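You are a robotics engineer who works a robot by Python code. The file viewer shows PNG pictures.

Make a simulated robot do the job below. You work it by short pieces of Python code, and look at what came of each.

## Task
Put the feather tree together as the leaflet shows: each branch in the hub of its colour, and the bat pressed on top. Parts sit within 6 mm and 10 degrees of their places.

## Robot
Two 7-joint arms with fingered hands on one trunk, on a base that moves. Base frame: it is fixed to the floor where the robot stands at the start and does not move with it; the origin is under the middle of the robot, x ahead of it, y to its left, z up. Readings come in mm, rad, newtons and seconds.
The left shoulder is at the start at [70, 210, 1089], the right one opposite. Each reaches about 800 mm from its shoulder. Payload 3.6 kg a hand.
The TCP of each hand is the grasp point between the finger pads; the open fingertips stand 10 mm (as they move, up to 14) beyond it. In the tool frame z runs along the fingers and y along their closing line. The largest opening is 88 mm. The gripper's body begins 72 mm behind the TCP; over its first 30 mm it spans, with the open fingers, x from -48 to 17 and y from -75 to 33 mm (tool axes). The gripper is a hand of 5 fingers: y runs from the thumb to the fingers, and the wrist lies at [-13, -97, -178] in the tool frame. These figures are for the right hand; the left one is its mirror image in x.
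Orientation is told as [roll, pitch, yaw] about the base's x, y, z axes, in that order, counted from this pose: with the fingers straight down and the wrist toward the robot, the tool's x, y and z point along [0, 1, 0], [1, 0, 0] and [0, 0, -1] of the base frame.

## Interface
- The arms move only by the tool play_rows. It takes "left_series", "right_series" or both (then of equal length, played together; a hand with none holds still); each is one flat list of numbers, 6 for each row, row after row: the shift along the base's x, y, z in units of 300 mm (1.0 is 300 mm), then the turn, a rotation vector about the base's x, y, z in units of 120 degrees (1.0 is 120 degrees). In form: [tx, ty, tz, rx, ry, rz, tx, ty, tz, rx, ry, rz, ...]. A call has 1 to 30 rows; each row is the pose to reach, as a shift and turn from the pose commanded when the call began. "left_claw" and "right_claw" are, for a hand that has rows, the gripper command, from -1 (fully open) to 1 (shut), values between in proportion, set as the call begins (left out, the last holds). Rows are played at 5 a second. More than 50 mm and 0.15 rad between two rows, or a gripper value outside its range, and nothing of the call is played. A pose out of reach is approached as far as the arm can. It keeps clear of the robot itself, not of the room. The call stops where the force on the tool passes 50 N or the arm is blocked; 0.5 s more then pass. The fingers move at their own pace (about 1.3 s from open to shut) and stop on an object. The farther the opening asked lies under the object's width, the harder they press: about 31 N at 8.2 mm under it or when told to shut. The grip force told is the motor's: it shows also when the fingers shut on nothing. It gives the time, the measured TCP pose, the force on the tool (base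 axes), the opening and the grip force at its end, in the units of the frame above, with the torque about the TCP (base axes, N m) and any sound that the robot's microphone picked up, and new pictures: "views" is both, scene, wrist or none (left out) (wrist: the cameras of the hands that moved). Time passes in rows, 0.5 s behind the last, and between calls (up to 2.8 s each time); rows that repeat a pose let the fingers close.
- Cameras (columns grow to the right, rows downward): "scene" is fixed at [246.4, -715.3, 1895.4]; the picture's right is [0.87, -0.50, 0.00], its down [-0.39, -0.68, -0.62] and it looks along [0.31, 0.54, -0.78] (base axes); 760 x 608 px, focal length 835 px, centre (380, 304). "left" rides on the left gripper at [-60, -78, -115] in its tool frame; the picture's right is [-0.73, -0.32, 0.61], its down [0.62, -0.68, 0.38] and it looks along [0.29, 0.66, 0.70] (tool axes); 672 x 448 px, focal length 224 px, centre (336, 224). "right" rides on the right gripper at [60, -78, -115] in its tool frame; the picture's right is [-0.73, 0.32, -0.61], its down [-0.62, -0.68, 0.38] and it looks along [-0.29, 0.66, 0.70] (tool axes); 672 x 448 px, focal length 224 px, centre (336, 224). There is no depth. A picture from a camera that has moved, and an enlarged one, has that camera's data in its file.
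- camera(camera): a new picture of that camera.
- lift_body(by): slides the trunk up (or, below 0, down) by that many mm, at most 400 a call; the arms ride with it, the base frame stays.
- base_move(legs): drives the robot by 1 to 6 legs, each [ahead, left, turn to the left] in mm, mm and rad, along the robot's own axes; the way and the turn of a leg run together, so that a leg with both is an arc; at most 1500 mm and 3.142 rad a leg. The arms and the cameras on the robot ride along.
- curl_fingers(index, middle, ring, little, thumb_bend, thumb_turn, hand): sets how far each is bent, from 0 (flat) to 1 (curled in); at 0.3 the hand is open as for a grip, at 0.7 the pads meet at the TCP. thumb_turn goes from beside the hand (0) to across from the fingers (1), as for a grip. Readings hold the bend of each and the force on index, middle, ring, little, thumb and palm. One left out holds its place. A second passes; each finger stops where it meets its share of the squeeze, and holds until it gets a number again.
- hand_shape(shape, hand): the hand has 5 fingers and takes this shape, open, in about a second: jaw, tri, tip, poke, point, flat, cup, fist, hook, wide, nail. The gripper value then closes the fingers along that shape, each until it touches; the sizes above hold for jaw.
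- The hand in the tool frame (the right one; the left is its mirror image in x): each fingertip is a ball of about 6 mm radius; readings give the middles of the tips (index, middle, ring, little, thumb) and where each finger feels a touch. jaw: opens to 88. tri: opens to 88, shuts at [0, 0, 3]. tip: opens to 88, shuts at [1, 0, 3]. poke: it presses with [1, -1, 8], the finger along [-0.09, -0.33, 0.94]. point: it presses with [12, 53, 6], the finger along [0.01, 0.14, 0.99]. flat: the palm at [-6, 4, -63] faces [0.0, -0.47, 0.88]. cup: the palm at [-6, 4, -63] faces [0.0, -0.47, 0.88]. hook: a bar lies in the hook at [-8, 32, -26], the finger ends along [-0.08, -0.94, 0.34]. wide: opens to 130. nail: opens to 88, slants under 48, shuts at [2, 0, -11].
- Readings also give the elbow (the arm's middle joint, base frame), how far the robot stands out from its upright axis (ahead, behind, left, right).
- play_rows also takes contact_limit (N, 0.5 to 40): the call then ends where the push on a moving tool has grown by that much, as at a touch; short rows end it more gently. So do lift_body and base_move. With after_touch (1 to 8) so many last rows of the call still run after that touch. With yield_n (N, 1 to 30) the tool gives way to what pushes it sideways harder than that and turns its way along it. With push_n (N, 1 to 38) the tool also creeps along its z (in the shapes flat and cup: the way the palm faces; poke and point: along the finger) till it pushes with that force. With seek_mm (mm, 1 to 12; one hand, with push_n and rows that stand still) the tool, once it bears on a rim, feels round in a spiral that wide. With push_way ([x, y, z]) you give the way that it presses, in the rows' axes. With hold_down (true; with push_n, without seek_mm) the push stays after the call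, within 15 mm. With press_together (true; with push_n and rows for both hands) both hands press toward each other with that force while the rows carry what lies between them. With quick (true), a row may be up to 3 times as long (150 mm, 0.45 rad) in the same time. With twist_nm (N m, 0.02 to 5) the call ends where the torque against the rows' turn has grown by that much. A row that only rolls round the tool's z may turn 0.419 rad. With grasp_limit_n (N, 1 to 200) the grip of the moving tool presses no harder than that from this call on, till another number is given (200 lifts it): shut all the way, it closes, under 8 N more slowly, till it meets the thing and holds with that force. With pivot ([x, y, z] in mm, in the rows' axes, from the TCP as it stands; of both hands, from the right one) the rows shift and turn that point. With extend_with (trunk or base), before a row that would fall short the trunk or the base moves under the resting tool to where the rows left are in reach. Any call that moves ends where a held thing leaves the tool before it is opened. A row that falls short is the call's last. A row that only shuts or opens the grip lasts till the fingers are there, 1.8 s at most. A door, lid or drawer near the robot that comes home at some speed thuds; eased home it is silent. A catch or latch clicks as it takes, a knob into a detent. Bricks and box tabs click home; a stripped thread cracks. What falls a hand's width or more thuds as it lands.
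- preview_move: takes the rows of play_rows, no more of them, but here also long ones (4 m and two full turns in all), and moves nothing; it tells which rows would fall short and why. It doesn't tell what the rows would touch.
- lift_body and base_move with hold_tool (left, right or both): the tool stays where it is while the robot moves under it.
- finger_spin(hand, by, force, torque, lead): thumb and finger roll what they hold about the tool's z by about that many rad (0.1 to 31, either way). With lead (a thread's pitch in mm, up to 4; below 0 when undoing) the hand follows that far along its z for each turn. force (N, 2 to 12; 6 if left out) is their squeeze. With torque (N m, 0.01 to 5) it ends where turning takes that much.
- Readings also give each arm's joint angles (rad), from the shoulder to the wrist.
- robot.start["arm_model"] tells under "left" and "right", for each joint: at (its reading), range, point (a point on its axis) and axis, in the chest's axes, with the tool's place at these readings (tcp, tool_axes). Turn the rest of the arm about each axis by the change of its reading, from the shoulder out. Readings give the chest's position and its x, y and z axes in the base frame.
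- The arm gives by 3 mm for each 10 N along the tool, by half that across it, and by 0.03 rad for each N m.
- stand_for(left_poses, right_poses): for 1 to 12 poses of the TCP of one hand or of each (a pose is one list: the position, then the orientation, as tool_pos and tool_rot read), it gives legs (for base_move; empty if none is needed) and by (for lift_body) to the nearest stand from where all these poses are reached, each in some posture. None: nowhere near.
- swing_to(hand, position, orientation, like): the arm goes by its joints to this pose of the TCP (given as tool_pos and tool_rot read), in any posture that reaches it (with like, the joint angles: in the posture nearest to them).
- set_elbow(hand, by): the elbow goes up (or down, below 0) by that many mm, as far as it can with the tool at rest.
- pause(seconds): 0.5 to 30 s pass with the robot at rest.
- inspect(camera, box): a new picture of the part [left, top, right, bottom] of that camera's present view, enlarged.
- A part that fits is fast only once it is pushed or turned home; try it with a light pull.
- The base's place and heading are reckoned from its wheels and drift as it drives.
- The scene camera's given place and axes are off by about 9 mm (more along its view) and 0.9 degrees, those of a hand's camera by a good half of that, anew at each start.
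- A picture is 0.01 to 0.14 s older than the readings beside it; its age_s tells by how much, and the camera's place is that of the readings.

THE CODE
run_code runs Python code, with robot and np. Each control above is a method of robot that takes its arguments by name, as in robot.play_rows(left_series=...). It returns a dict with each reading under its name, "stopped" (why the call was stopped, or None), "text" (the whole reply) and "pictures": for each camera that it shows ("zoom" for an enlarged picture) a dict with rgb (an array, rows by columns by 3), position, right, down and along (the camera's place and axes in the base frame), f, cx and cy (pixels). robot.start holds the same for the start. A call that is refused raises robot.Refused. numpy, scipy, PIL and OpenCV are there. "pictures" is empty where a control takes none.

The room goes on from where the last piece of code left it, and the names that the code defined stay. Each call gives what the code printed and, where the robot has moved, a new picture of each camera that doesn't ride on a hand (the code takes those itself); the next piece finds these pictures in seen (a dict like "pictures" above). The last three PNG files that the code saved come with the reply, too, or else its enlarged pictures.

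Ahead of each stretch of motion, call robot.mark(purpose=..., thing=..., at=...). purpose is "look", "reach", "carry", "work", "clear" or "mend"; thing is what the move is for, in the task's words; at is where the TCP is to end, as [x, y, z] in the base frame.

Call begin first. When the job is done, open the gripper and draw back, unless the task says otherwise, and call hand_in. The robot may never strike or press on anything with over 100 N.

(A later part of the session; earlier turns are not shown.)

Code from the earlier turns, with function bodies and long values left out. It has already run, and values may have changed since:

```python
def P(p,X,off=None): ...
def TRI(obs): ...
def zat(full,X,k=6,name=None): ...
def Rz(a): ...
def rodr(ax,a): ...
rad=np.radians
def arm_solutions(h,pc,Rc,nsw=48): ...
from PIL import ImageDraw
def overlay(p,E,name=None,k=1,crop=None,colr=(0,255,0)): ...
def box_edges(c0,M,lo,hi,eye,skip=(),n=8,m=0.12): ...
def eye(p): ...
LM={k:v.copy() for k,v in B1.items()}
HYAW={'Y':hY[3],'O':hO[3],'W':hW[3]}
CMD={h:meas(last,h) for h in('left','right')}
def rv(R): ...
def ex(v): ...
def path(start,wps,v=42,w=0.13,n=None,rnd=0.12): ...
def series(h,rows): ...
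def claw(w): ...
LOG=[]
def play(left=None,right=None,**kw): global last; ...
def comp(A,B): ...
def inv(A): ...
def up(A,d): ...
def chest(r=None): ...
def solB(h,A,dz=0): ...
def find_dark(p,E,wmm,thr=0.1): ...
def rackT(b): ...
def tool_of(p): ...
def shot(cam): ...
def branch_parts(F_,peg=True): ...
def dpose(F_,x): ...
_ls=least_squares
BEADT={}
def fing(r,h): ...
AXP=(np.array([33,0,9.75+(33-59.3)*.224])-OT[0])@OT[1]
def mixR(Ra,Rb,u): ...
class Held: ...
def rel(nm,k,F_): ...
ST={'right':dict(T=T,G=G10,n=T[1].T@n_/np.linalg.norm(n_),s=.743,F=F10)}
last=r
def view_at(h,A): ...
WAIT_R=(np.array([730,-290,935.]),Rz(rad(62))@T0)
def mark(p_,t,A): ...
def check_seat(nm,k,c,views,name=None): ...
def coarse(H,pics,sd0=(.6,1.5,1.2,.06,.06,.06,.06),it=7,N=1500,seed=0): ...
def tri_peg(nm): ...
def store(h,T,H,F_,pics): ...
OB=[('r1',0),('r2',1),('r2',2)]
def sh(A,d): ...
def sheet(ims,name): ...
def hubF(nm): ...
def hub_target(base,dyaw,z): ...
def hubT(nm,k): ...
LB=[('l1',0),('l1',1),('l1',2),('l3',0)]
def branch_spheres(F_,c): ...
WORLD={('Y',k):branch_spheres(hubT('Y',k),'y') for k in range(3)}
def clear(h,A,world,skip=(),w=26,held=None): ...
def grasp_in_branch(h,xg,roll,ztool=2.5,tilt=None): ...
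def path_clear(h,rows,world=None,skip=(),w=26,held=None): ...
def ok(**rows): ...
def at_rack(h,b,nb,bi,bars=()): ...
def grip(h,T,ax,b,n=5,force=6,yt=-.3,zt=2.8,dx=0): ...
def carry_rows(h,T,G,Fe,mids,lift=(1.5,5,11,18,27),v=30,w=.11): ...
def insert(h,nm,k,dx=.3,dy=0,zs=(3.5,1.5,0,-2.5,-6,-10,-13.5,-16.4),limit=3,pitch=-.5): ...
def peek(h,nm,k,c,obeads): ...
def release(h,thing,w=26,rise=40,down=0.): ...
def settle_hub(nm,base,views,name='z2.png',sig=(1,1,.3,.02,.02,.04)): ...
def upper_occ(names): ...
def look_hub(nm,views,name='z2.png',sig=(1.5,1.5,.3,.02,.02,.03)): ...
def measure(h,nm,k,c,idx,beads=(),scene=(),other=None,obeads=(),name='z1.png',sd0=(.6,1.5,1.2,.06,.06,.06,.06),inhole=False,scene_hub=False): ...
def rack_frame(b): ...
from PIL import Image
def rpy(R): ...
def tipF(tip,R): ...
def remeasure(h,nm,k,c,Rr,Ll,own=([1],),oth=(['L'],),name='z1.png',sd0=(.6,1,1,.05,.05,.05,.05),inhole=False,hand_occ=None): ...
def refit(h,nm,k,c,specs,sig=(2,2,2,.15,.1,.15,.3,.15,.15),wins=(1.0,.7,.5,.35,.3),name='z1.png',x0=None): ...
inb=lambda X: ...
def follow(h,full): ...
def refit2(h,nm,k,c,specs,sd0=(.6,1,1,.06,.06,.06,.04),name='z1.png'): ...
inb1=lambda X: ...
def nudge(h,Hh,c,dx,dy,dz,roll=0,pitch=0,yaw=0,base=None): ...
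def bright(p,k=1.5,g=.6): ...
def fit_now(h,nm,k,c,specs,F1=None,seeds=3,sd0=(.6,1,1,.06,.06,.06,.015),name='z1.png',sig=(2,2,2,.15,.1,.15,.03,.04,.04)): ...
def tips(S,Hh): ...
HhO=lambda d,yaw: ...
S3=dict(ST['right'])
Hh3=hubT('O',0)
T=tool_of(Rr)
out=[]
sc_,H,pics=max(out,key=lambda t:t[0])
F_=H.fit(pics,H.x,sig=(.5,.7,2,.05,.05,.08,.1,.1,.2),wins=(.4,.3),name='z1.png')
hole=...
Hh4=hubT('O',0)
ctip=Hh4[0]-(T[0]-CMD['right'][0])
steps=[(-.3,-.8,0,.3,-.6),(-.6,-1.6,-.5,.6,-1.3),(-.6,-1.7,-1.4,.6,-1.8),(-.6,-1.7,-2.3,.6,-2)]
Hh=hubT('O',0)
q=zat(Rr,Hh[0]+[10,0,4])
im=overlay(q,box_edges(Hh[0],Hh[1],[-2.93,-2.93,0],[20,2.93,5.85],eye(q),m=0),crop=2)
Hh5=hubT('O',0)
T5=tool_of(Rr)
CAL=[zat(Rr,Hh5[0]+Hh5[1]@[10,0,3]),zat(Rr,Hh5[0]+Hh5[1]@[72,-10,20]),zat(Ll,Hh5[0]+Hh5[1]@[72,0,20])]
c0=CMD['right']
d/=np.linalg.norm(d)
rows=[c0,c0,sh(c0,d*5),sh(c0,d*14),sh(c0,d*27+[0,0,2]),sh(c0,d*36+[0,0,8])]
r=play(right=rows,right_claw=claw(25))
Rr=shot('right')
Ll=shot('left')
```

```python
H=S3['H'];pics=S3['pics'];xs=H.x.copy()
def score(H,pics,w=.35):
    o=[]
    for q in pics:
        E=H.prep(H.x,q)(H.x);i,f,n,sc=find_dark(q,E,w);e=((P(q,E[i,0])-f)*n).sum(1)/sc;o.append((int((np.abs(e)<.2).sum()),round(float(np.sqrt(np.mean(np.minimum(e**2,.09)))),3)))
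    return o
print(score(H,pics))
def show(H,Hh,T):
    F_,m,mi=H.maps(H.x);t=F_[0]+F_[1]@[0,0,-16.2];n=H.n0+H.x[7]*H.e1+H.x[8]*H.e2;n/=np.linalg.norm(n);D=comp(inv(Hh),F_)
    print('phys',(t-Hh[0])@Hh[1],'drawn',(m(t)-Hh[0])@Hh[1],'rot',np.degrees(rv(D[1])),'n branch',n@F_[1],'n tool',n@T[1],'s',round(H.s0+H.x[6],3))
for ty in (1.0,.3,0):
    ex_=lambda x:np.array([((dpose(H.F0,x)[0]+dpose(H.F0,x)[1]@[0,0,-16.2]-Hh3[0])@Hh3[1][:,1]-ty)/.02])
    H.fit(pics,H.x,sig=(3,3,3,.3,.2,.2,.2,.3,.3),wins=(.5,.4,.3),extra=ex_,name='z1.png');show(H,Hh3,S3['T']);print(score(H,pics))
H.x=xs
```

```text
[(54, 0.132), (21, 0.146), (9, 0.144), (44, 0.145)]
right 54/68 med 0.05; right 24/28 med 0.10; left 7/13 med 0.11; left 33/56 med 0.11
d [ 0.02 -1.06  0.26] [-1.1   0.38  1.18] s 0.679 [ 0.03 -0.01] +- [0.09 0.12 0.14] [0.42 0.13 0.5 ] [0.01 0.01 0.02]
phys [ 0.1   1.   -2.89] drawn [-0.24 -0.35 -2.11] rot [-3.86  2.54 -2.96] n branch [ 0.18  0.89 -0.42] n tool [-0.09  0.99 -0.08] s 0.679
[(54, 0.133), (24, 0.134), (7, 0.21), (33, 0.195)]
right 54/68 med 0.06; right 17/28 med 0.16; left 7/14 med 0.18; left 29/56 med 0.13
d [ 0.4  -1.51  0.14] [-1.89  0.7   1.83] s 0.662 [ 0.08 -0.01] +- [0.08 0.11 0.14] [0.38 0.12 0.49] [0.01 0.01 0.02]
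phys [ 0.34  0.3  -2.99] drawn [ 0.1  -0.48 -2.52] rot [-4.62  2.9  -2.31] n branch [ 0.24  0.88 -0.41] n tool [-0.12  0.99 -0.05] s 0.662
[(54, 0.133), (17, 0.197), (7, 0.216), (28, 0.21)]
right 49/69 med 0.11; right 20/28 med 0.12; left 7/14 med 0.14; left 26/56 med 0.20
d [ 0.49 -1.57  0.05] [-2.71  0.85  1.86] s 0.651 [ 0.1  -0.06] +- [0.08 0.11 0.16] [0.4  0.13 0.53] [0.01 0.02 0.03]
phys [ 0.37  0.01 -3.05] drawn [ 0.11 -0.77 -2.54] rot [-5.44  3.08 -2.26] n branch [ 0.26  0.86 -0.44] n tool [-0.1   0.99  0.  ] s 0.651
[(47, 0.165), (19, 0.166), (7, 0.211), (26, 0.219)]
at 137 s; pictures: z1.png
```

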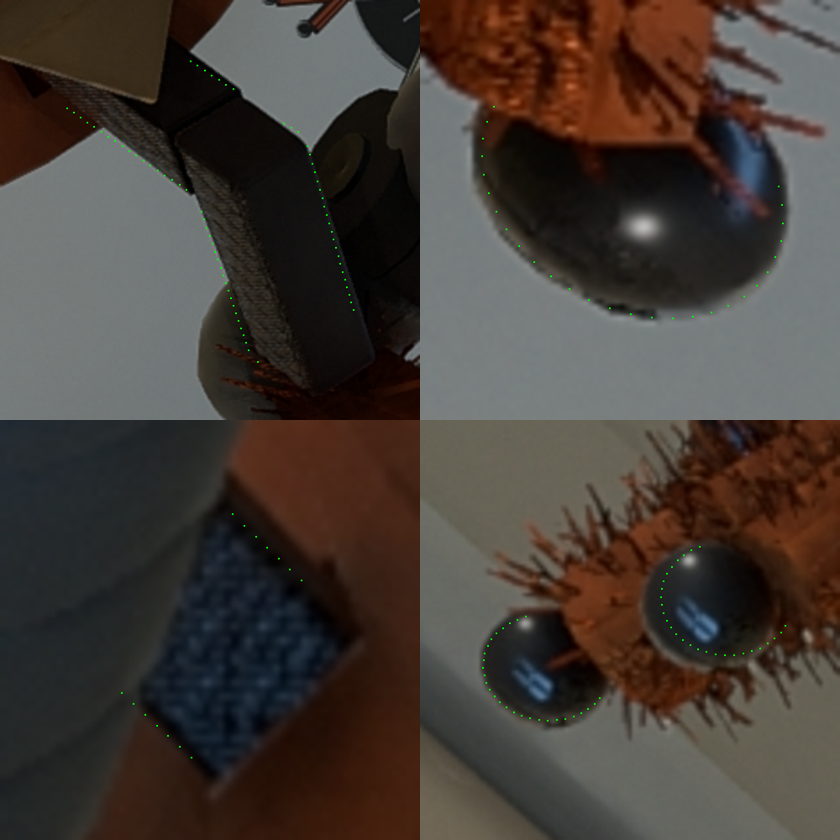

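```python
class Held2(Held):
    """x[9]: shift of the squash centre along n; x[10]: bulge across n"""
    def maps(s,x):
        F_=dpose(s.F0,x);n=s.n0+x[7]*s.e1+x[8]*s.e2;n=n/np.linalg.norm(n);k=s.s0+x[6];c=F_[0]+F_[1]@AXP+n*(x[9] if len(x)>9 else 0);b=1+(x[10] if len(x)>10 else 0)
        A=b*np.eye(3)+(k-b)*np.outer(n,n);Ai=np.linalg.inv(A)
        return F_,(lambda V:c+(V-c)@A),(lambda V:c+(V-c)@Ai)
    def parts(s,x,peg=True):
        F_,m,_=s.maps(x);return [m(v) for v in branch_parts(F_,peg)]
F1=comp(Hh5,(np.array([0,0,.4]),np.eye(3)));n0=T5[1]@np.array([-.04,1,-.08]);n0/=np.linalg.norm(n0)
H=Held2(F1,'o',n0,.72)
pics=[dict(CAL[0],use=['bar'],occ=[tri_peg('O')]),dict(CAL[1],use=[1]),dict(CAL[2],use=[0,2])]
x0=coarse(H,pics,(.4,.8,.8,.05,.04,.05,.04),it=8,N=2000)
for sg in ((1e-3,1e-3),(1e-3,.1)):
    H.fit(pics,np.r_[x0,0,0],sig=(2,2,2,.1,.1,.1,.1,.1,.1)+sg,wins=(.9,.6,.4,.3),name='z1.png');show(H,Hh5,T5);print(score(H,pics));rel('O',0,H.F) and None;D=comp(inv(Hh5),H.F);print('origin',D[0])
W_=Image.new('RGB',(1344,896))
for i,q in enumerate(CAL):W_.paste(bright(q,1),((i%2)*672,(i//2)*448))
W_.save('b.png')
```

```text
coarse [ 0.15 -1.54  0.29] [ 3.86 -0.82 -5.98] 0.09 score 0.83
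right 11/16 med 0.15; right 26/28 med 0.04; left 39/56 med 0.09
d [-0.07  2.09  0.34] [ 4.56 -0.62 -5.25] s 0.853 [-0.05  0.03  0.   -0.  ] +- [0.26 0.17 0.33] [0.58 0.28 0.54] [0.02 0.04 0.07 0.   0.  ]
phys [  0.16   3.37 -15.4 ] drawn [ -0.05   1.86 -14.71] rot [ 4.56 -0.62 -5.25] n branch [ 0.04  0.87 -0.49] n tool [-0.03  0.99 -0.14] s 0.853
[(11, 0.182), (26, 0.057), (39, 0.163)]
origin [0.04 3.69 0.93] tip [  0.33   4.6  -15.25] rot [ 3.26 -0.86 -5.47]
origin [-0.07  2.09  0.74]
right 18/21 med 0.05; right 22/28 med 0.05; left 42/56 med 0.08
d [1.81 1.34 0.09] [ 7.27 -1.32 -3.25] s 0.878 [-0.02 -0.    0.   -0.04] +- [0.67 0.2  0.41] [0.88 0.39 0.62] [0.02 0.06 0.08 0.   0.01]
phys [  2.24   3.38 -15.57] drawn [  3.3    2.35 -14.14] rot [ 7.27 -1.32 -3.25] n branch [ 0.09  0.82 -0.56] n tool [-0.02  1.   -0.09] s 0.878
[(18, 0.13), (22, 0.147), (41, 0.161)]
origin [1.92 2.93 0.7 ] tip [  2.41   4.6  -15.41] rot [ 5.97 -1.54 -3.46]
origin [1.81 1.34 0.49]
at 137 s; pictures: z1.png, b.png
```

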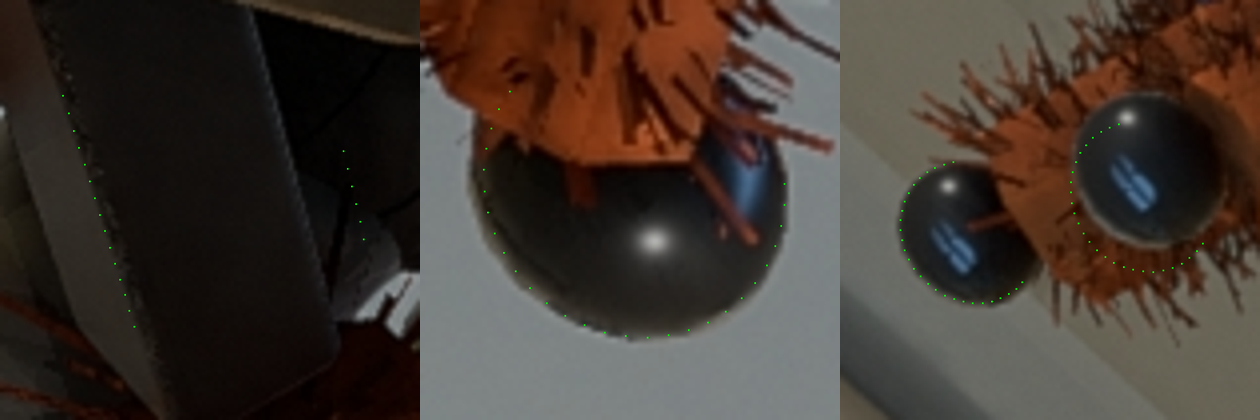

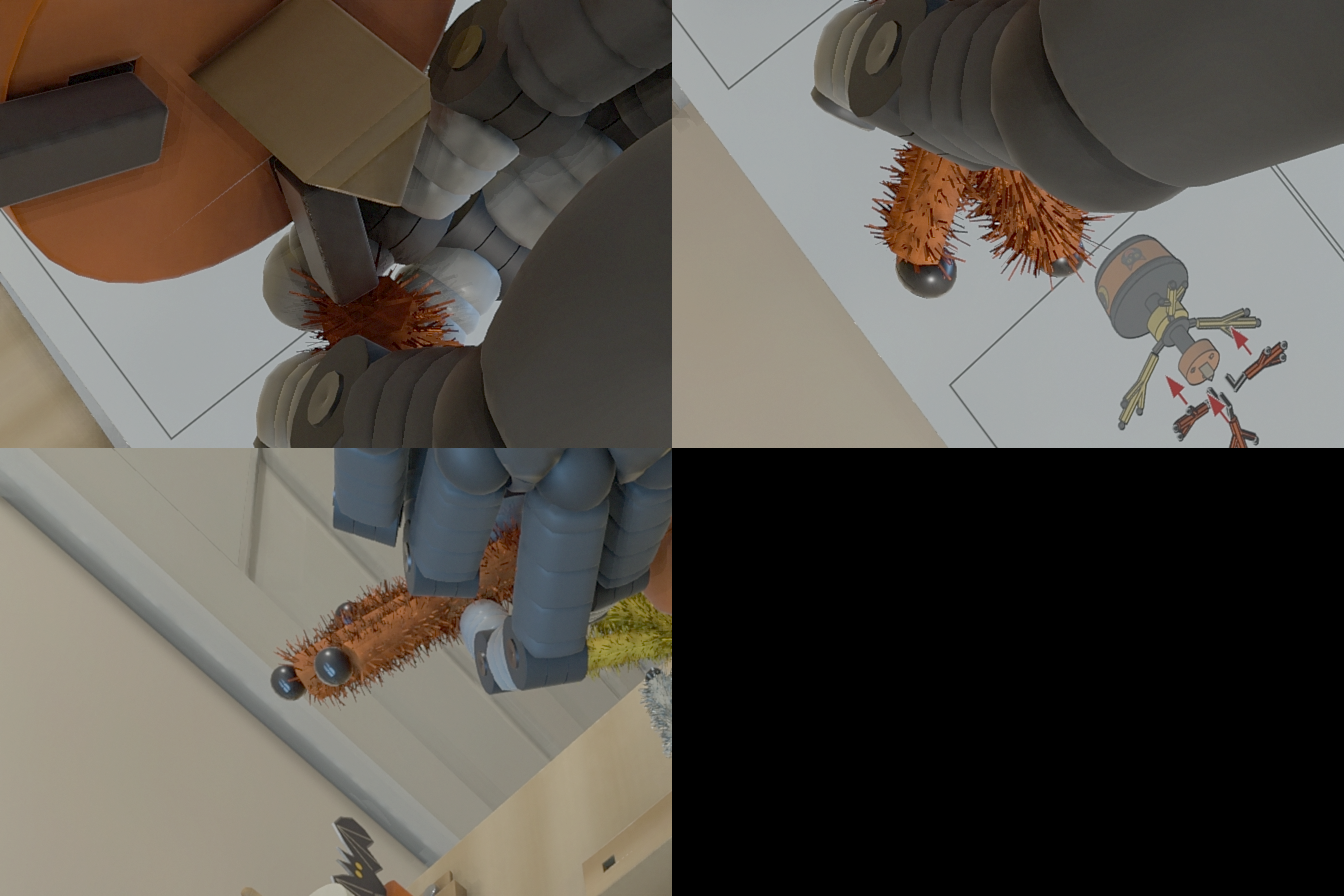

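```python
W_=Image.new('RGB',(1500,1000))
def cropk(q,c,h=50,k=5,g=.55):
    im=Image.fromarray((255*(q['rgb']/255.)**g).astype('uint8')).crop([c[0]-h,c[1]-h,c[0]+h,c[1]+h]).resize((2*h*k,2*h*k),Image.BICUBIC);d=ImageDraw.Draw(im)
    for t in range(0,2*h+1,10):
        d.line([t*k,0,t*k,6],fill=(0,255,0));d.line([0,t*k,6,t*k],fill=(0,255,0));d.text((t*k+2,6),str(c[0]-h+t),fill=(0,255,0));d.text((8,t*k),str(c[1]-h+t),fill=(0,255,0))
    return im
for i,(q,c) in enumerate([(CAL[0],(300,190)),(CAL[0],(345,280)),(CAL[1],(254,270)),(CAL[1],(390,256)),(CAL[2],(312,205))]):W_.paste(cropk(q,c),((i%3)*500,(i//3)*500))
W_.save('a.png')
```

```text
at 137 s; pictures: a.png
```

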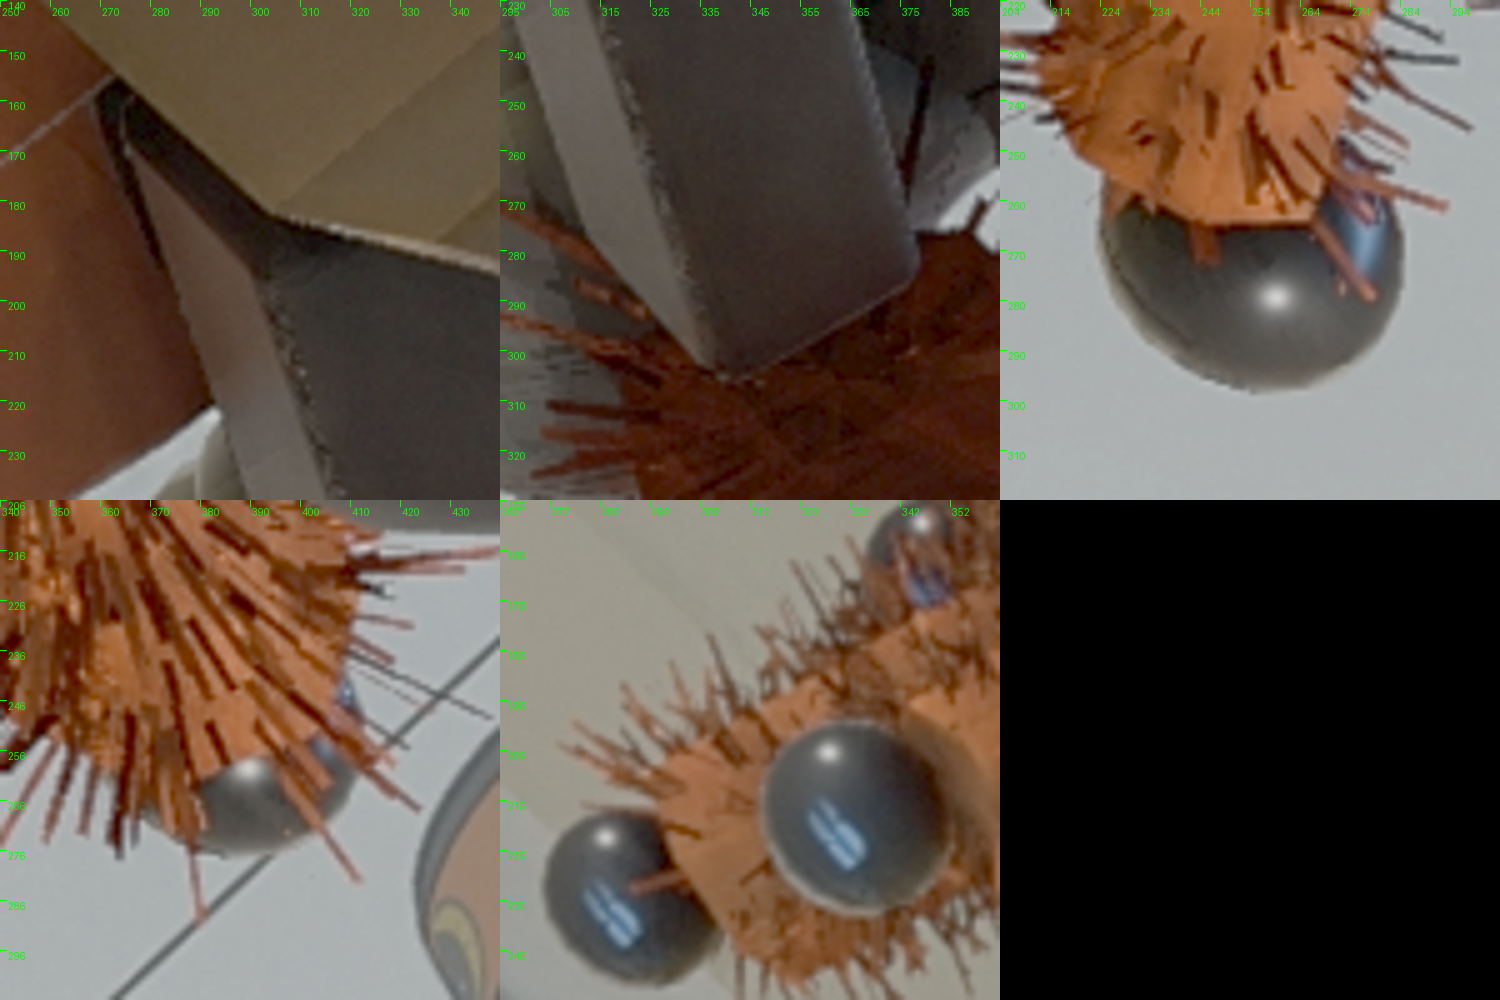

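```python
B=BEADT['o'];w=2.93
pts=[(CAL[0],[-w,-w,5.85],(303,196)),(CAL[0],[-w,-w,0],(274.5,169)),(CAL[0],[20,-w,5.85],(340,307)),(CAL[0],[20,w,5.85],(380,285)),(CAL[1],B[1],(254.3,270)),(CAL[1],B[0],(386,254)),(CAL[2],B[0],(288.5,234.5)),(CAL[2],B[2],(333,218.5)),(CAL[2],B[1],(349,170))]
for b_,o in((1,[(CAL[1],254.3,270),(CAL[2],349,170)]),(0,[(CAL[1],386,254),(CAL[2],288.5,234.5)])):
    X,e=TRI(o);print(b_,(X-Hh5[0])@Hh5[1],B[b_],e)
def ptfit(H,pts,sig):
    sig=np.array(sig)
    def r(x):
        F_,m,_=H.maps(x);return np.concatenate([(P(q,m(F_[0]+F_[1]@np.array(X,float)))-uv)*np.linalg.norm(F_[0]-eye(q))/q['f']/.25 for q,X,uv in pts]+[x/sig])
    o=_ls(r,np.zeros(len(sig)));H.x=o.x;H.F=dpose(H.F0,o.x);print(o.x[:3],np.degrees(o.x[3:6]),o.x[6:],'res',np.round(o.fun[:-len(sig)]*.25,1));show(H,Hh5,T5)
H=Held2(F1,'o',n0,.72)
ptfit(H,pts,(3,3,3,.2,.2,.2,.2,.2,.2,1e-3,1e-4))
ptfit(H,pts,(.15,.15,.3,.015,.015,.03,.2,.2,.2,5,1e-4))
ptfit(H,pts,(.15,.15,.3,.015,.015,.03,.2,.2,.2,5,.1))
```

```text
1 [ 67.49 -22.    18.33] [ 68.04 -19.01  20.19] [0.03, 0.03]
0 [83.66 -6.19 24.05] [84.34  0.05 22.27] [0.54, 0.54]
[-0.34 -0.91  0.7 ] [ 6.43 -0.33 -1.61] [ 0.12  0.04  0.   -0.   -0.  ] res [ 0.1  0.1 -0.4 -0.7  0.1  0.6  0.2  0.3  0.   0.  -0.3 -0.5 -0.4 -0.1  0.1  0.   0.1  0. ]
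phys [ -0.22   0.91 -15.  ] drawn [ -0.48  -0.16 -14.46] rot [ 6.43 -0.33 -1.61] n branch [ 0.19  0.82 -0.54] n tool [-0.07  1.   -0.05] s 0.844
[-0.05 -0.05 -0.13] [ 2.24  0.03 -2.63] [ 0.02  0.11 -0.28 -6.11 -0.  ] res [ 0.4 -0.3 -0.5 -0.5  0.1  0.8  0.1  0.5  0.2 -0.1 -0.4 -0.4 -0.4 -0.3  0.3  0.2 -0.   0.1]
phys [ -0.04   0.58 -15.92] drawn [ -1.14  -2.6  -12.91] rot [ 2.24  0.03 -2.63] n branch [ 0.21  0.69 -0.69] n tool [0.1  0.98 0.17] s 0.737
[-0.02 -0.06 -0.14] [ 2.28 -0.04 -2.65] [ 0.02  0.11 -0.28 -5.86 -0.  ] res [ 0.4 -0.3 -0.4 -0.5  0.1  0.8  0.1  0.5  0.2 -0.1 -0.3 -0.4 -0.4 -0.3  0.3  0.2  0.   0.1]
phys [  0.01   0.59 -15.93] drawn [ -1.03  -2.55 -12.93] rot [ 2.28 -0.04 -2.65] n branch [ 0.21  0.69 -0.69] n tool [0.1  0.98 0.17] s 0.737
at 137 s; pictures: none, as the robot has not moved
```

```python
FW0=hub_target('O',np.pi,69.9);FW0=(np.array([*hubF('Y')[0][:2],hubF('Y')[0][2]+139.8]),Rz(HYAW['Y']))
def holeW(k):R=FW0[1]@Rz(k*2*np.pi/3);return FW0[0]+R@[17.03,0,0],R
print(FW0[0],np.degrees(HYAW['Y']))
for h,b,Hh,xg,tilt in(('left','l1',hubT('O',1),31.5,None),('right','r4',holeW(1),33,8),('right','r1',holeW(0),33,None),('left','l3',holeW(2),33,None)):
    for roll in(0,5,10,15):
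        g=grasp_in_branch(h,xg,roll,2,tilt);A=comp(rackT(b),g);E=comp(Hh,g)
        a,e,e2=solB(h,A),solB(h,E),solB(h,up(E,25))
        print(b,roll,'rack',round(a[0],2),'seat',round(e[0],2),round(e2[0],2),'clear rack',clear(h,A,WORLD,skip=(b,),w=24),'tree',clear(h,E,WORLD,w=24),'q',None if e[1] is None else np.round(e[1],2))
```

```text
[ 630.34  -57.92 1004.06] 198.54911282115452
l1 0 rack 0.37 seat 0.11 0.11 clear rack (63.3, 'l3', 6) tree (14.4, 'O', 0) q [ 1.85 -0.29 -2.41  1.81  1.67 -1.3   2.73]
l1 5 rack 0.36 seat 0.16 0.16 clear rack (61.1, 'l3', 6) tree (14.2, 'O', 0) q [ 1.86 -0.23 -2.39  1.83  1.67 -1.25  2.69]
l1 10 rack 0.31 seat 0.19 0.21 clear rack (59.2, 'l3', 6) tree (14.0, 'O', 0) q [ 1.85 -0.16 -2.38  1.84  1.68 -1.2   2.65]
l1 15 rack 0.21 seat 0.22 0.22 clear rack (57.7, 'l3', 6) tree (13.8, 'O', 0) q [ 1.83 -0.08 -2.35  1.84  1.67 -1.19  2.6 ]
r4 0 rack 0.75 seat 0.32 0.29 clear rack (23.3, ('O', 2), 21) tree (57.1, ('O', 0), 0) q [ 1.82  0.57 -2.22  2.19  0.66 -0.76  1.2 ]
r4 5 rack 0.73 seat 0.36 0.34 clear rack (13.7, ('O', 2), 21) tree (55.9, ('O', 0), 0) q [ 1.81  0.55 -2.17  2.15  0.84 -0.81  1.07]
r4 10 rack 0.69 seat 0.41 0.39 clear rack (12.3, ('O', 2), 21) tree (54.8, ('O', 0), 0) q [ 1.82  0.5  -2.15  2.1   0.99 -0.85  0.98]
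r4 15 rack 0.66 seat 0.47 0.45 clear rack (18.1, ('Y', 1), 19) tree (53.9, ('O', 0), 0) q [ 1.76  0.49 -2.07  2.04  1.12 -0.95  0.86]
r1 0 rack 0.5 seat 0.12 0.12 clear rack (67.3, ('O', 2), 17) tree (58.0, ('O', 2), 0) q [ 2.1  -0.28 -2.37  1.84  2.09 -1.28  2.79]
r1 5 rack 0.41 seat 0.19 0.18 clear rack (57.0, ('O', 2), 17) tree (56.8, ('O', 2), 0) q [ 2.1  -0.22 -2.37  1.87  2.08 -1.23  2.78]
r1 10 rack 0.41 seat 0.22 0.22 clear rack (46.1, ('O', 2), 18) tree (55.6, ('O', 2), 0) q [ 2.08 -0.13 -2.34  1.9   2.04 -1.2   2.78]
r1 15 rack 0.41 seat 0.23 0.24 clear rack (34.3, ('O', 2), 18) tree (54.6, ('O', 2), 0) q [ 2.05 -0.04 -2.32  1.93  2.01 -1.17  2.77]
l3 0 rack 0.4 seat 0.22 0.24 clear rack (64.3, 'l1', 10) tree (54.5, ('O', 0), 0) q [ 2.    0.12 -2.34  2.23  0.87 -1.2   2.07]
l3 5 rack 0.31 seat 0.26 0.27 clear rack (66.4, 'l1', 10) tree (53.3, ('O', 0), 0) q [ 1.99  0.15 -2.31  2.18  0.99 -1.16  1.95]
l3 10 rack 0.25 seat 0.28 0.3 clear rack (68.6, 'l1', 10) tree (52.2, ('O', 0), 0) q [ 1.97  0.18 -2.27  2.13  1.1  -1.14  1.83]
l3 15 rack 0.3 seat 0.31 0.31 clear rack (70.1, 'l1', 2) tree (51.2, ('O', 0), 0) q [ 1.97  0.18 -2.26  2.07  1.23 -1.11  1.72]
at 137 s; pictures: none, as the robot has not moved
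```

```python
print(LB,OB,[k for k in LM])
gL=grasp_in_branch('left',31.5,8,2.0);AL=comp(rackT('l1'),gL);print(AL[0],rpy(AL[1]),CMD['left'][0],rpy(CMD['left'][1]),CMD['right'][0],rpy(CMD['right'][1]))
EL1=comp(hubT('O',1),gL);print(EL1[0],rpy(EL1[1]),view_at('left',EL1)['pose'][0])
```

```text
[('l1', 0), ('l1', 1), ('l1', 2), ('l3', 0)] [('r1', 0), ('r2', 1), ('r2', 2)] [('l1', 0), ('l1', 1), ('l1', 2), ('l2', 0), ('l2', 1), ('l2', 2), ('l3', 0), ('l4', 0), ('l4', 1), ('l4', 2), ('r1', 0), ('r2', 0), ('r2', 1), ('r2', 2), ('r3', 0), ('r3', 1), ('r3', 2), ('r4', 0), ('r5', 0), ('r5', 1), ('r5', 2), ('Y', 'c'), ('Y', 0), ('Y', 1), ('Y', 2), ('O', 'c'), ('O', 0), ('O', 1), ('O', 2), ('W', 'c'), ('W', 0), ('W', 1), ('W', 2)]
[485.92 193.26 790.35] [11.6   7.84 18.01] [600. 200. 940.] [  0.   0. -60.] [660.16 -27.25 976.84] [-50.69  31.99  96.23]
[593.84 -26.93 939.64] [13.14  8.06 51.94] [ 621.34 -137.81 1048.52]
at 137 s; pictures: none, as the robot has not moved
```

```python
Apre=up(AL,2.5)
L_=path(CMD['left'],[(AL[0]+[14,2,60],mixR(CMD['left'][1],AL[1],.9)),up(AL,22),Apre],v=38,w=.125)
R_=path(CMD['right'],[(np.array([672,-70,1003.]),mixR(CMD['right'][1],WAIT_R[1],.25)),(np.array([712,-210,985.]),mixR(CMD['right'][1],WAIT_R[1],.8)),WAIT_R],v=38,w=.125,n=len(L_))
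L_+= [L_[-1]];print(len(L_),len(R_))
path_clear('left',L_,skip=('l1',),w=24);path_clear('right',R_,w=25);print([clear('left',A,{'l1':WORLD['l1']},w=24)[0] for A in L_[-7:]])
ok(left=L_,right=R_)
mark('reach','orange branch',AL)
r=play(left=L_,right=R_,left_claw=claw(24));fing(r,'left');assert not r['stopped']
T,G,ax=at_rack('left','l1',[('l3',0)],[0,1,2])
```

```text
15 14
clearance [((60.3, 'l3', 6), 13), ((60.3, 'l3', 6), 14), ((60.3, 'l3', 6), 13.5)]
clearance [((19.3, ('O', 0), 0), 0.5), ((20.0, ('O', 0), 0), 0), ((20.7, ('O', 0), 0), -0.5)]
[61.2, 52.3, 41.5, 19.2, 3.6, 3.9, 3.9]
every row is in reach
left rows 15 miss [ 1.48  2.24 -0.15] [0.17 0.31 0.17] F [-0.6, 0.8, -0.3] T [-0.03, 0.03, -0.01] w 23.8 0.2 q [-0.639, 0.22, -0.164, 2.173, -0.374, -1.187, 0.599]
right rows 15 miss [-2.8 -1.2  0.3] [ 0.02 -0.08 -0.12] F [-0.2, -0.1, 0.9] T [-0.01, 0.0, 0.0] w 26.1 0.1 q [1.429, 1.065, -1.946, 1.676, 1.934, -0.536, -0.782]
t 143.7 stopped None chest z 1287.4 ["left joints allow a turn about the tool's z of: [4.887, -0.524]", "right joints allow a turn about the tool's z of: [0.175, -1.745]"]
left tips [[-7.2, 18.0, 3.5], [8.3, 17.5, 3.0], [0.2, -19.6, 2.3]] ff [0.1, 0.0, 0.0, 0.0, 0.1, 0.0] touch None
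left 78/78 med 0.04
pnp 1 (array([ 0.19, -0.27, -0.11,  0.  ,  0.  , -0.  ]), np.float64(0.004665495402690567))
bead left 0 0.15 (array([-20.  ,  33.18]), np.float64(4.06), np.float64(0.44))
bead left 1 0.0 None
bead left 2 0.34 (array([ 0.55, -1.42]), np.float64(4.08), np.float64(0.83))
left 71/78 med 0.06
d [-1.33 -1.2  -1.68] [ 0.77 -4.92  4.03] +- [0.14 0.13 0.21] [0.38 0.19 0.19] extra [  2.95 -10.44  -1.73  15.15]
[array([-8.32, -3.2 , -2.83]), array([-1.19, -3.74, -3.5 ]), array([ 5.93, -4.28, -4.17])] tool-cmd [ 1.64  1.58 -0.63]
at 144 s; pictures: scene, z1.png
```

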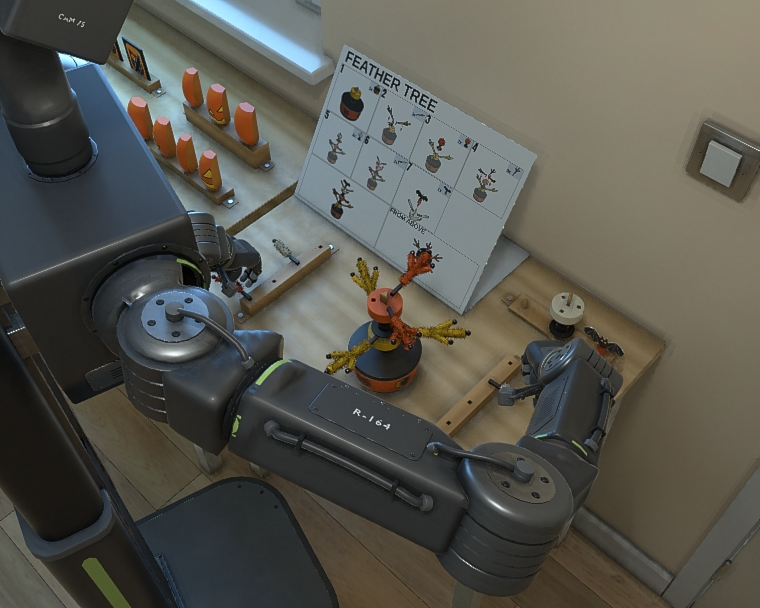

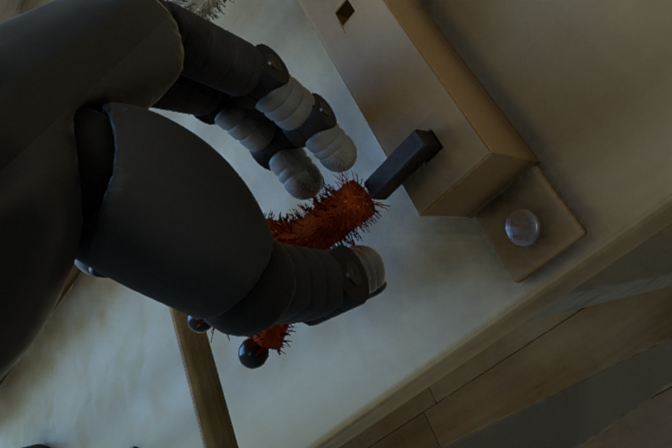

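```python
T,G,ax=at_rack('left','l1',[],[2]);print(rpy(T[1]),comp(inv(rackT('l1')),T)[0],gL[0])
```

```text
left 79/79 med 0.04
pnp 1 (array([ 0., -0., -0.,  0.,  0., -0.]), np.float64(4.628620143876105e-05))
bead left 2 0.34 (array([ 0.57, -1.47]), np.float64(4.08), np.float64(0.83))
left 71/71 med 0.03
d [ 0.08 -0.04 -0.04] [ 0.24  0.28 -0.05] +- [0.15 0.13 0.22] [0.42 0.25 0.2 ] extra [0.15 0.23]
[array([-6.23, -2.5 , -1.78]), array([ 0.94, -2.48, -1.87]), array([ 8.11, -2.46, -1.96])] tool-cmd [ 1.65  1.57 -0.63]
[11.79  8.01 18.22] [32.07 -2.3   7.05] [31.07 -0.28  5.16]
at 144 s; pictures: z1.png
```

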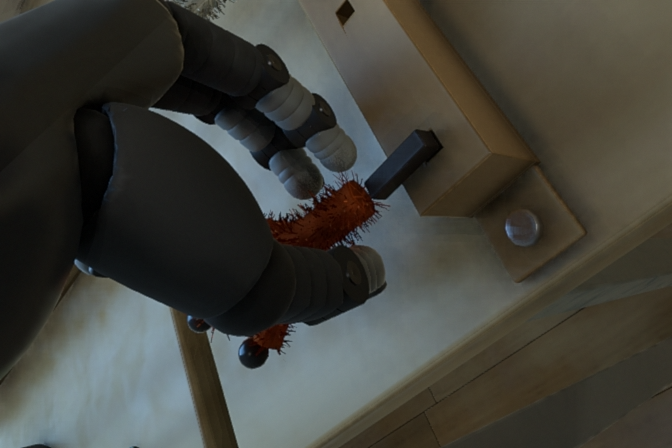

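```python
T,G=grip('left',T,ax,'l1',force=6.5,zt=1.2,dx=-.5)
Ll=shot('left');F0=rackT('l1')
print('tool by readings',tool_of(Ll)[0]-T[0])
CALr=[zat(Ll,F0[0]+F0[1]@[9,0,3]),zat(Ll,F0[0]+F0[1]@BEADT['o'][2])]
im=overlay(CALr[0],box_edges(F0[0],F0[1],[-2.93,-2.93,0],[20,2.93,5.85],eye(CALr[0]),m=0),crop=2);Image.fromarray((255*(np.asarray(im)/255.)**.6).astype('uint8')).resize((800,800)).save('a.png')
zat(Ll,F0[0]+F0[1]@[35,0,5],k=2.5,name='b.png');
```

```text
left rows 5 miss [ 1.1   0.55 -0.93] [0.14 0.24 0.24] F [0.7, 1.4, -0.4] T [0.01, -0.02, 0.01] w 8.2 6.8 q [-0.646, 0.216, -0.168, 2.185, -0.379, -1.192, 0.599]
t 145.2 stopped None chest z 1287.4 ["left joints allow a turn about the tool's z of: [4.887, -0.524]"]
left tips [[-8.1, 9.3, 3.7], [8.4, 8.8, 2.7], [0.4, -12.9, 2.2]] ff [3.8, 2.1, 0.1, 0.1, 5.5, 0.0] touch [[-7.8, 5.0, 2.3], [7.5, 5.1, 2.0], None, None, [0.2, -6.4, 2.6]]
felt [ 0.03 -0.57  1.76]
tool by readings [-1.48 -1.32 -0.53]
at 145 s; pictures: scene, a.png, b.png
```

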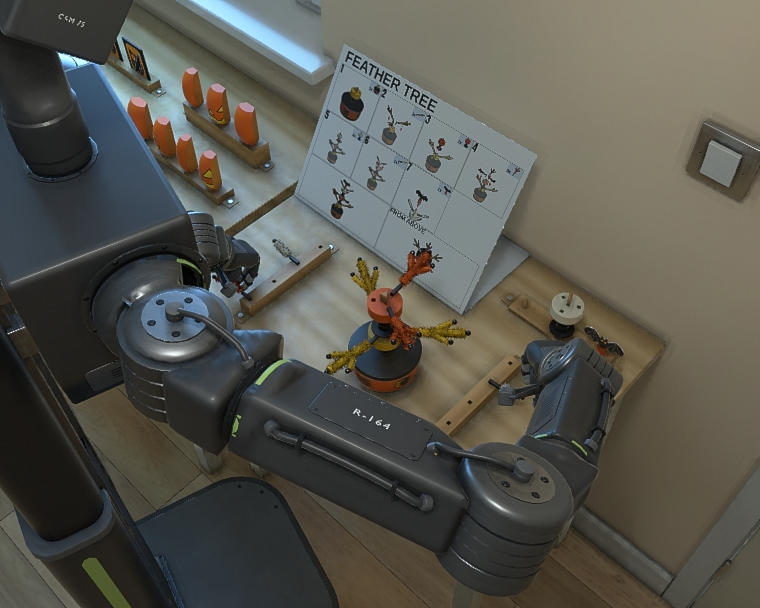

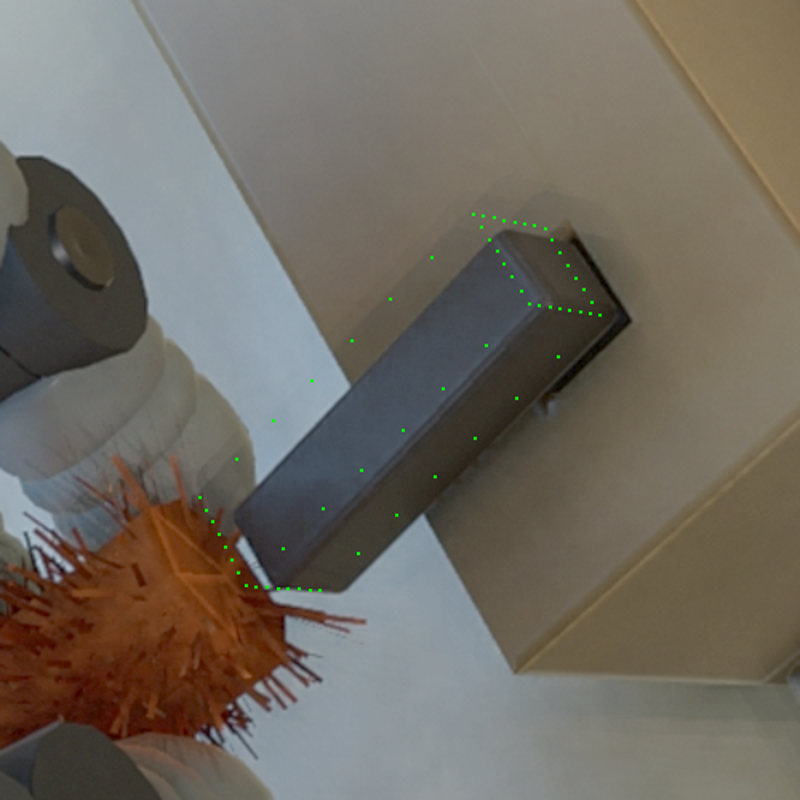

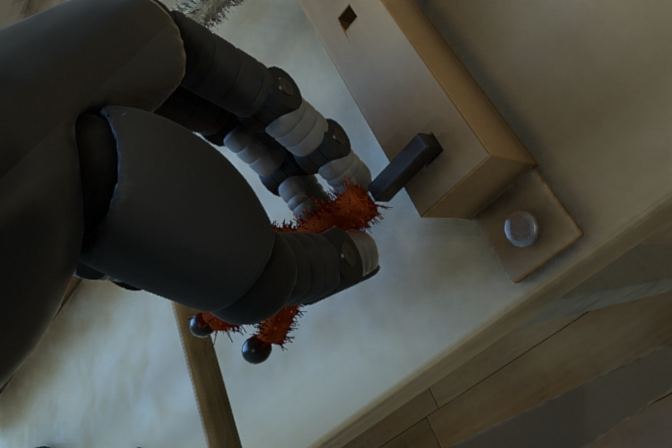

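```python
Fe=up(hubT('O',1),21.6)
rows=carry_rows('left',T,G,Fe,[((515,125,865),.2),((588,-5,966),.85)])
held=branch_spheres(G,'o');W2={k:v for k,v in WORLD.items() if k!='l1'}
print(len(rows));path_clear('left',rows,W2,w=10,held=held);print([clear('left',A,W2,w=10,held=held)[0] for A in rows]);ok(left=rows)
mark('carry','orange branch',up(rows[-1],-21.6))
r=play(left=rows);fing(r,'left');assert not r['stopped'];WORLD.pop('l1');LB=[('l3',0)]
Rr=shot('right');Ll=shot('left')
look_hub('O',[(Ll,()),(Rr,[('r1',0)])])
follow('left',Ll);rel('O',1,ST['left']['F']);print('tool-cmd',ST['left']['T'][0]-CMD['left'][0])
Hh=hubT('O',1);bright(zat(Ll,Hh[0]+Hh[1]@[25,0,15],k=3)).save('a.png');bright(zat(Rr,Hh[0]+Hh[1]@[15,0,15])).save('b.png')
```

```text
18
clearance [((3.4, 'O', 38), 16), ((3.4, 'O', 38), 17), ((3.4, 'O', 38), 16.5)]
[69.9, 70.7, 72.4, 74.8, 78.6, 82.3, 96.0, 111.8, 109.9, 90.9, 75.0, 67.3, 65.1, 45.3, 22.2, 6.1, 3.4, 3.4]
left hand would fall short: row 8, 9, 10, 11, 12, 13, 14, 15, 16, 17, 18 (row 8: the arm would meet the robot's body; short by 5.0 mm and 0.017 rad; another posture of the arm reaches the last pose; with extend_with the robot looks for a place from which the rows are in reach)
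Traceback (most recent call last):
  File "code158", line 4, in <module>
    print(len(rows));path_clear('left',rows,W2,w=10,held=held);print([clear('left',A,W2,w=10,held=held)[0] for A in rows]);ok(left=rows)
                                                                                                                           ~~^^^^^^^^^^^
  File "code109", line 6, in ok
    rp=robot.preview_move(**{h+'_series':series(h,v) for h,v in both(rows).items()});t=rp['text'].split('\n')[0];print(t);assert t.startswith('every row is in reach'),rp['text']
                                                                                                                                 ~~~~~~~~~~~~^^^^^^^^^^^^^^^^^^^^^^^^^
AssertionError: left hand would fall short: row 8, 9, 10, 11, 12, 13, 14, 15, 16, 17, 18 (row 8: the arm would meet the robot's body; short by 5.0 mm and 0.017 rad; another posture of the arm reaches the last pose; with extend_with the robot looks for a place from which the rows are in reach)
left fingertips at the last pose, as now bent (base frame): [[604.0, -25.0, 959.0], [592.0, -15.0, 964.0], [588.0, -20.0, 1021.0], [582.0, -15.0, 1027.0], [586.0, -36.0, 966.0]]
at 145 s; pictures: scene
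```

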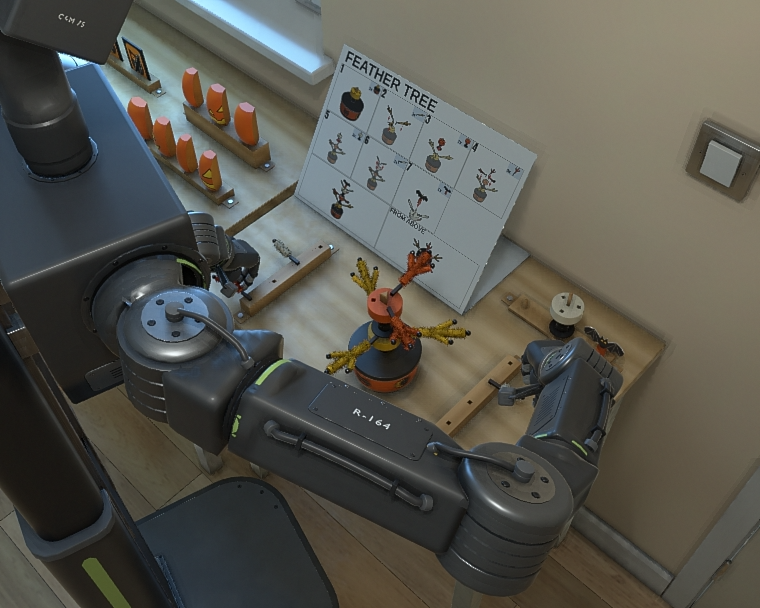

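```python
prevq=None
for l in LOG:
    q=l['left_joint angles']
    if prevq is None or np.abs(np.array(q)-prevq).max()>.08:print(l['clock'],q,l['left_tool_pos'],l.get('left_elbow'));prevq=np.array(q)
print([k for k in last.keys()])
for j in robot.start['arm_model']['left']['joints'] if 'joints' in robot.start['arm_model']['left'] else robot.start['arm_model']['left']:print(j)
```

```text
13.2 [2.176, 0.778, -1.716, 1.885, 1.489, -1.415, 1.115] [750.1, 98.7, 1285.6] [500.5, 357.7, 1409.3]
40.7 [1.143, 0.904, -2.286, 2.122, 0.251, -1.342, 2.044] [537.3, 209.6, 797.2] [484.7, 389.4, 1179.1]
46.0 [1.576, 0.206, -2.25, 1.967, 0.805, -1.269, 1.815] [640.9, -10.7, 897.9] [606.6, 205.0, 1261.9]
49.7 [1.511, 0.178, -2.255, 1.878, 0.838, -1.279, 1.81] [639.8, -7.2, 873.7] [605.8, 196.2, 1243.3]
52.7 [1.588, 0.204, -2.211, 1.96, 0.901, -1.321, 1.796] [639.1, -5.9, 913.7] [606.4, 198.4, 1272.5]
56.3 [1.206, 0.885, -2.159, 1.82, 0.447, -1.101, 1.782] [642.6, 243.5, 797.1] [492.8, 381.3, 1194.0]
65.1 [1.405, 0.291, -2.011, 1.553, 1.82, -0.658, -1.292] [669.4, -91.8, 896.1] [596.4, 224.6, 1227.1]
70.7 [1.381, 0.304, -2.061, 1.59, 1.696, -0.534, -1.318] [666.1, -92.7, 874.4] [595.5, 230.3, 1216.3]
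73.2 [1.464, 0.342, -2.025, 1.691, 1.695, -0.59, -1.246] [665.5, -92.1, 918.7] [597.4, 241.4, 1246.3]
77.7 [1.55, 1.407, -2.173, 2.157, 1.456, -0.445, -0.396] [601.5, 201.7, 939.4] [375.9, 459.5, 1267.7]
143.7 [-0.639, 0.22, -0.164, 2.173, -0.374, -1.187, 0.599] [487.4, 195.5, 792.7] [146.0, 221.2, 1029.6]
['stopped', 'text', 'clock', 'left_tool_pos', 'left_tool_rot', 'left_force', 'left_mean force', 'left_ft_torque', 'left_grip_width', 'left_grasp_force', 'left_shape', 'left_bend', 'left_finger forces', 'left_fingertips', 'left_touch', 'left_joint angles', 'left_elbow', 'right_tool_pos', 'right_tool_rot', 'right_force', 'right_mean force', 'right_ft_torque', 'right_grip_width', 'right_grasp_force', 'right_shape', 'right_bend', 'right_finger forces', 'right_fingertips', 'right_joint angles', 'right_elbow', "left joints allow a turn about the tool's z of", 'trunk travel left (down, up)', 'robot x, y, heading', 'stands out', 'chest position', 'chest axes', 'pictures']
at
range
point
axis
slides
tcp
tool_axes
at 145 s; pictures: none, as the robot has not moved
```

```python
def tryp(h,rows):
    rp=robot.preview_move(**{h+'_series':series(h,rows)});return rp['text'].split('\n')[0]
cands={'a':[((545,170,860),.0),((600,110,950),.3),((596,5,968),.85)],'b':[((560,200,880),-.6),((620,130,965),0),((596,5,968),.85)],'c':[((540,150,880),.1),((585,60,965),.5),((596,-15,968),.9)],'d':[((530,200,900),0),((580,120,980),.3),((596,5,972),.85)]}
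def carry2(h,T,G,Fe,mids,lift=(1.5,5,11,18,27),v=30,w=.11):
    c0=CMD[h];off=c0[0]-T[0];Gi=inv(G);Fs=comp(T,G);rows=[up(c0,d) for d in lift];dR=rv(Fe[1]@Fs[1].T)
    wp=[(np.array(p_,float),ex(dR*u)@Fs[1]) for p_,u in mids]+[Fe]
    W_=[comp(w_,Gi) for w_ in wp];W_=[(a+off*.8,b) for a,b in W_]
    return rows+path(rows[-1],W_,v=v,w=w)+[W_[-1]]
for k,m in cands.items():
    rows=carry2('left',T,G,Fe,m);print(k,len(rows),tryp('left',rows))
c,M=chest();E=comp(Fe,inv(G))
for nm_,A in(('end',E),('now',CMD['left'])):
    s=arm_solutions('left',M.T@(A[0]-c),M.T@A[1],24)
    for t in s:
        if t[1][1]<1.57 or 1:print(nm_,round(t[0],2),t[1],M@t[2]+c)
```

```text
a 20 left hand would fall short: row 9, 10, 11, 12, 13, 14, 15, 16, 17, 18, 19, 20 (row 9: the arm would meet the robot's body; short by 17.0 mm and 0.017 rad; another posture of the arm reaches the last pose; with extend_with the robot looks for a place from which the rows are in reach)
b 22 every row is in reach
c 19 left hand would fall short: row 9, 10, 11, 12, 13, 14, 15, 16, 17, 18, 19 (row 9: the arm would meet the robot's body; short by 29.0 mm and 0.035 rad; another posture of the arm reaches the last pose; with extend_with the robot looks for a place from which the rows are in reach)
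d 22 left hand would fall short: row 9, 10, 11, 12, 13, 14, 15, 16, 17, 18, 19, 20, 21, 22 (row 9: the arm would meet the robot's body; short by 12.0 mm and 0.0 rad; another posture of the arm reaches the last pose; with extend_with the robot looks for a place from which the rows are in reach)
end 0.09 [ 1.87 -0.11 -2.29  1.88 -1.48  1.32 -0.49] [ 595.61  106.85 1359.82]
end 0.09 [ 1.87 -0.11 -2.29  1.88  1.67 -1.32  2.65] [ 595.61  106.85 1359.82]
end 0.14 [ 2.02 -0.25 -2.43  1.88 -1.31  1.11 -0.53] [ 573.65   65.87 1395.19]
end 0.14 [ 2.02 -0.25 -2.43  1.88  1.83 -1.11  2.61] [ 573.65   65.87 1395.19]
now 0.08 [-0.65 -0.32  0.14  2.18 -0.37 -0.98  0.01] [ 146.85   67.68 1037.53]
now 0.12 [-0.67 -0.1   0.01  2.18  2.75  1.07 -2.88] [ 134.75  131.77 1029.74]
now 0.31 [-0.67 -0.1   0.01  2.18 -0.39 -1.07  0.27] [ 134.75  131.77 1029.74]
now 0.11 [-0.66  0.13 -0.13  2.18  2.75  1.16 -2.63] [ 138.51  197.34 1028.29]
now 0.25 [-0.66  0.13 -0.13  2.18 -0.39 -1.16  0.51] [ 138.51  197.34 1028.29]
now 0.09 [-0.61  0.35 -0.27  2.18  2.78  1.25 -2.4 ] [ 157.88  259.91 1033.29]
now 0.17 [-0.61  0.35 -0.27  2.18 -0.37 -1.25  0.75] [ 157.88  259.91 1033.29]
now 0.04 [-0.52  0.57 -0.44  2.18  2.82  1.33 -2.16] [ 191.54  315.21 1044.39]
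now 0.09 [-0.52  0.57 -0.44  2.18 -0.32 -1.33  0.98] [ 191.54  315.21 1044.39]
now 0.02 [ 2.77  2.38  2.48  2.18 -0.26 -1.4   1.21] [ 237.19  359.49 1060.84]
now 0.02 [-0.37  0.76 -0.66  2.18 -0.26 -1.4   1.21] [ 237.19  359.49 1060.84]
at 145 s; pictures: scene
```

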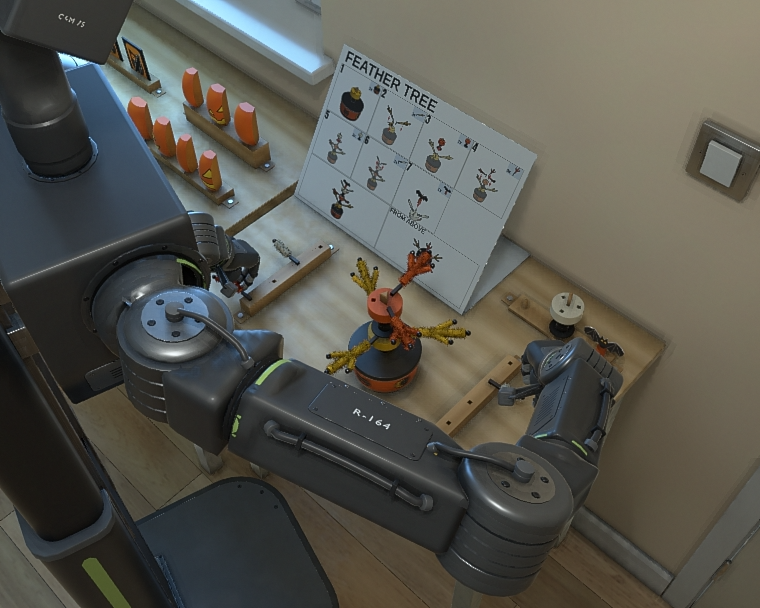

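```python
cands={'b':[((560,200,880),-.6),((620,130,965),0),((596,5,968),.85)],'e':[((560,185,870),-.45),((612,110,960),.1),((598,0,968),.85)],'f':[((565,175,865),-.3),((610,100,960),.2),((598,0,968),.85)],'g':[((560,185,870),-.6),((610,100,960),0.1),((598,0,968),.85)]}
for k,m in cands.items():
    rows=carry2('left',T,G,Fe,m,v=32);print(k,len(rows),tryp('left',rows+[up(rows[-1],-10),up(rows[-1],-23),up(rows[-1],20)])[:200],[clear('left',A,W2,w=10,held=held)[0] for A in rows[4:]])
```

```text
b 22 every row is in reach [78.6, 74.8, 66.8, 64.7, 72.4, 88.9, 111.7, 95.6, 83.9, 73.5, 66.8, 62.0, 65.4, 47.5, 22.4, 6.0, 3.4, 3.4]
e 21 left hand would fall short: row 10, 11, 12, 13, 14, 15, 16, 17, 18, 19, 20, 21, 22, 23, 24 (row 10: the arm would meet the robot's body; short by 25.0 mm and 0.052 rad; another posture of the arm reac [78.6, 74.5, 66.1, 64.2, 74.5, 94.5, 94.7, 78.9, 70.2, 65.0, 59.6, 63.8, 46.6, 22.5, 6.1, 3.4, 3.4]
f 20 left hand would fall short: row 10, 11, 12, 13, 14, 15, 16, 17, 18, 19, 20, 21, 22, 23 (row 10: the arm would meet the robot's body; short by 31.0 mm and 0.07 rad; another posture of the arm reaches t [78.6, 74.2, 65.1, 63.4, 76.4, 99.6, 82.3, 70.1, 65.6, 59.9, 62.4, 48.5, 23.4, 6.2, 3.4, 3.4]
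g 21 every row is in reach [78.6, 74.4, 65.3, 63.0, 72.3, 92.9, 94.1, 76.6, 67.8, 63.1, 59.4, 64.1, 47.1, 23.1, 6.2, 3.4, 3.4]
at 145 s; pictures: scene
```

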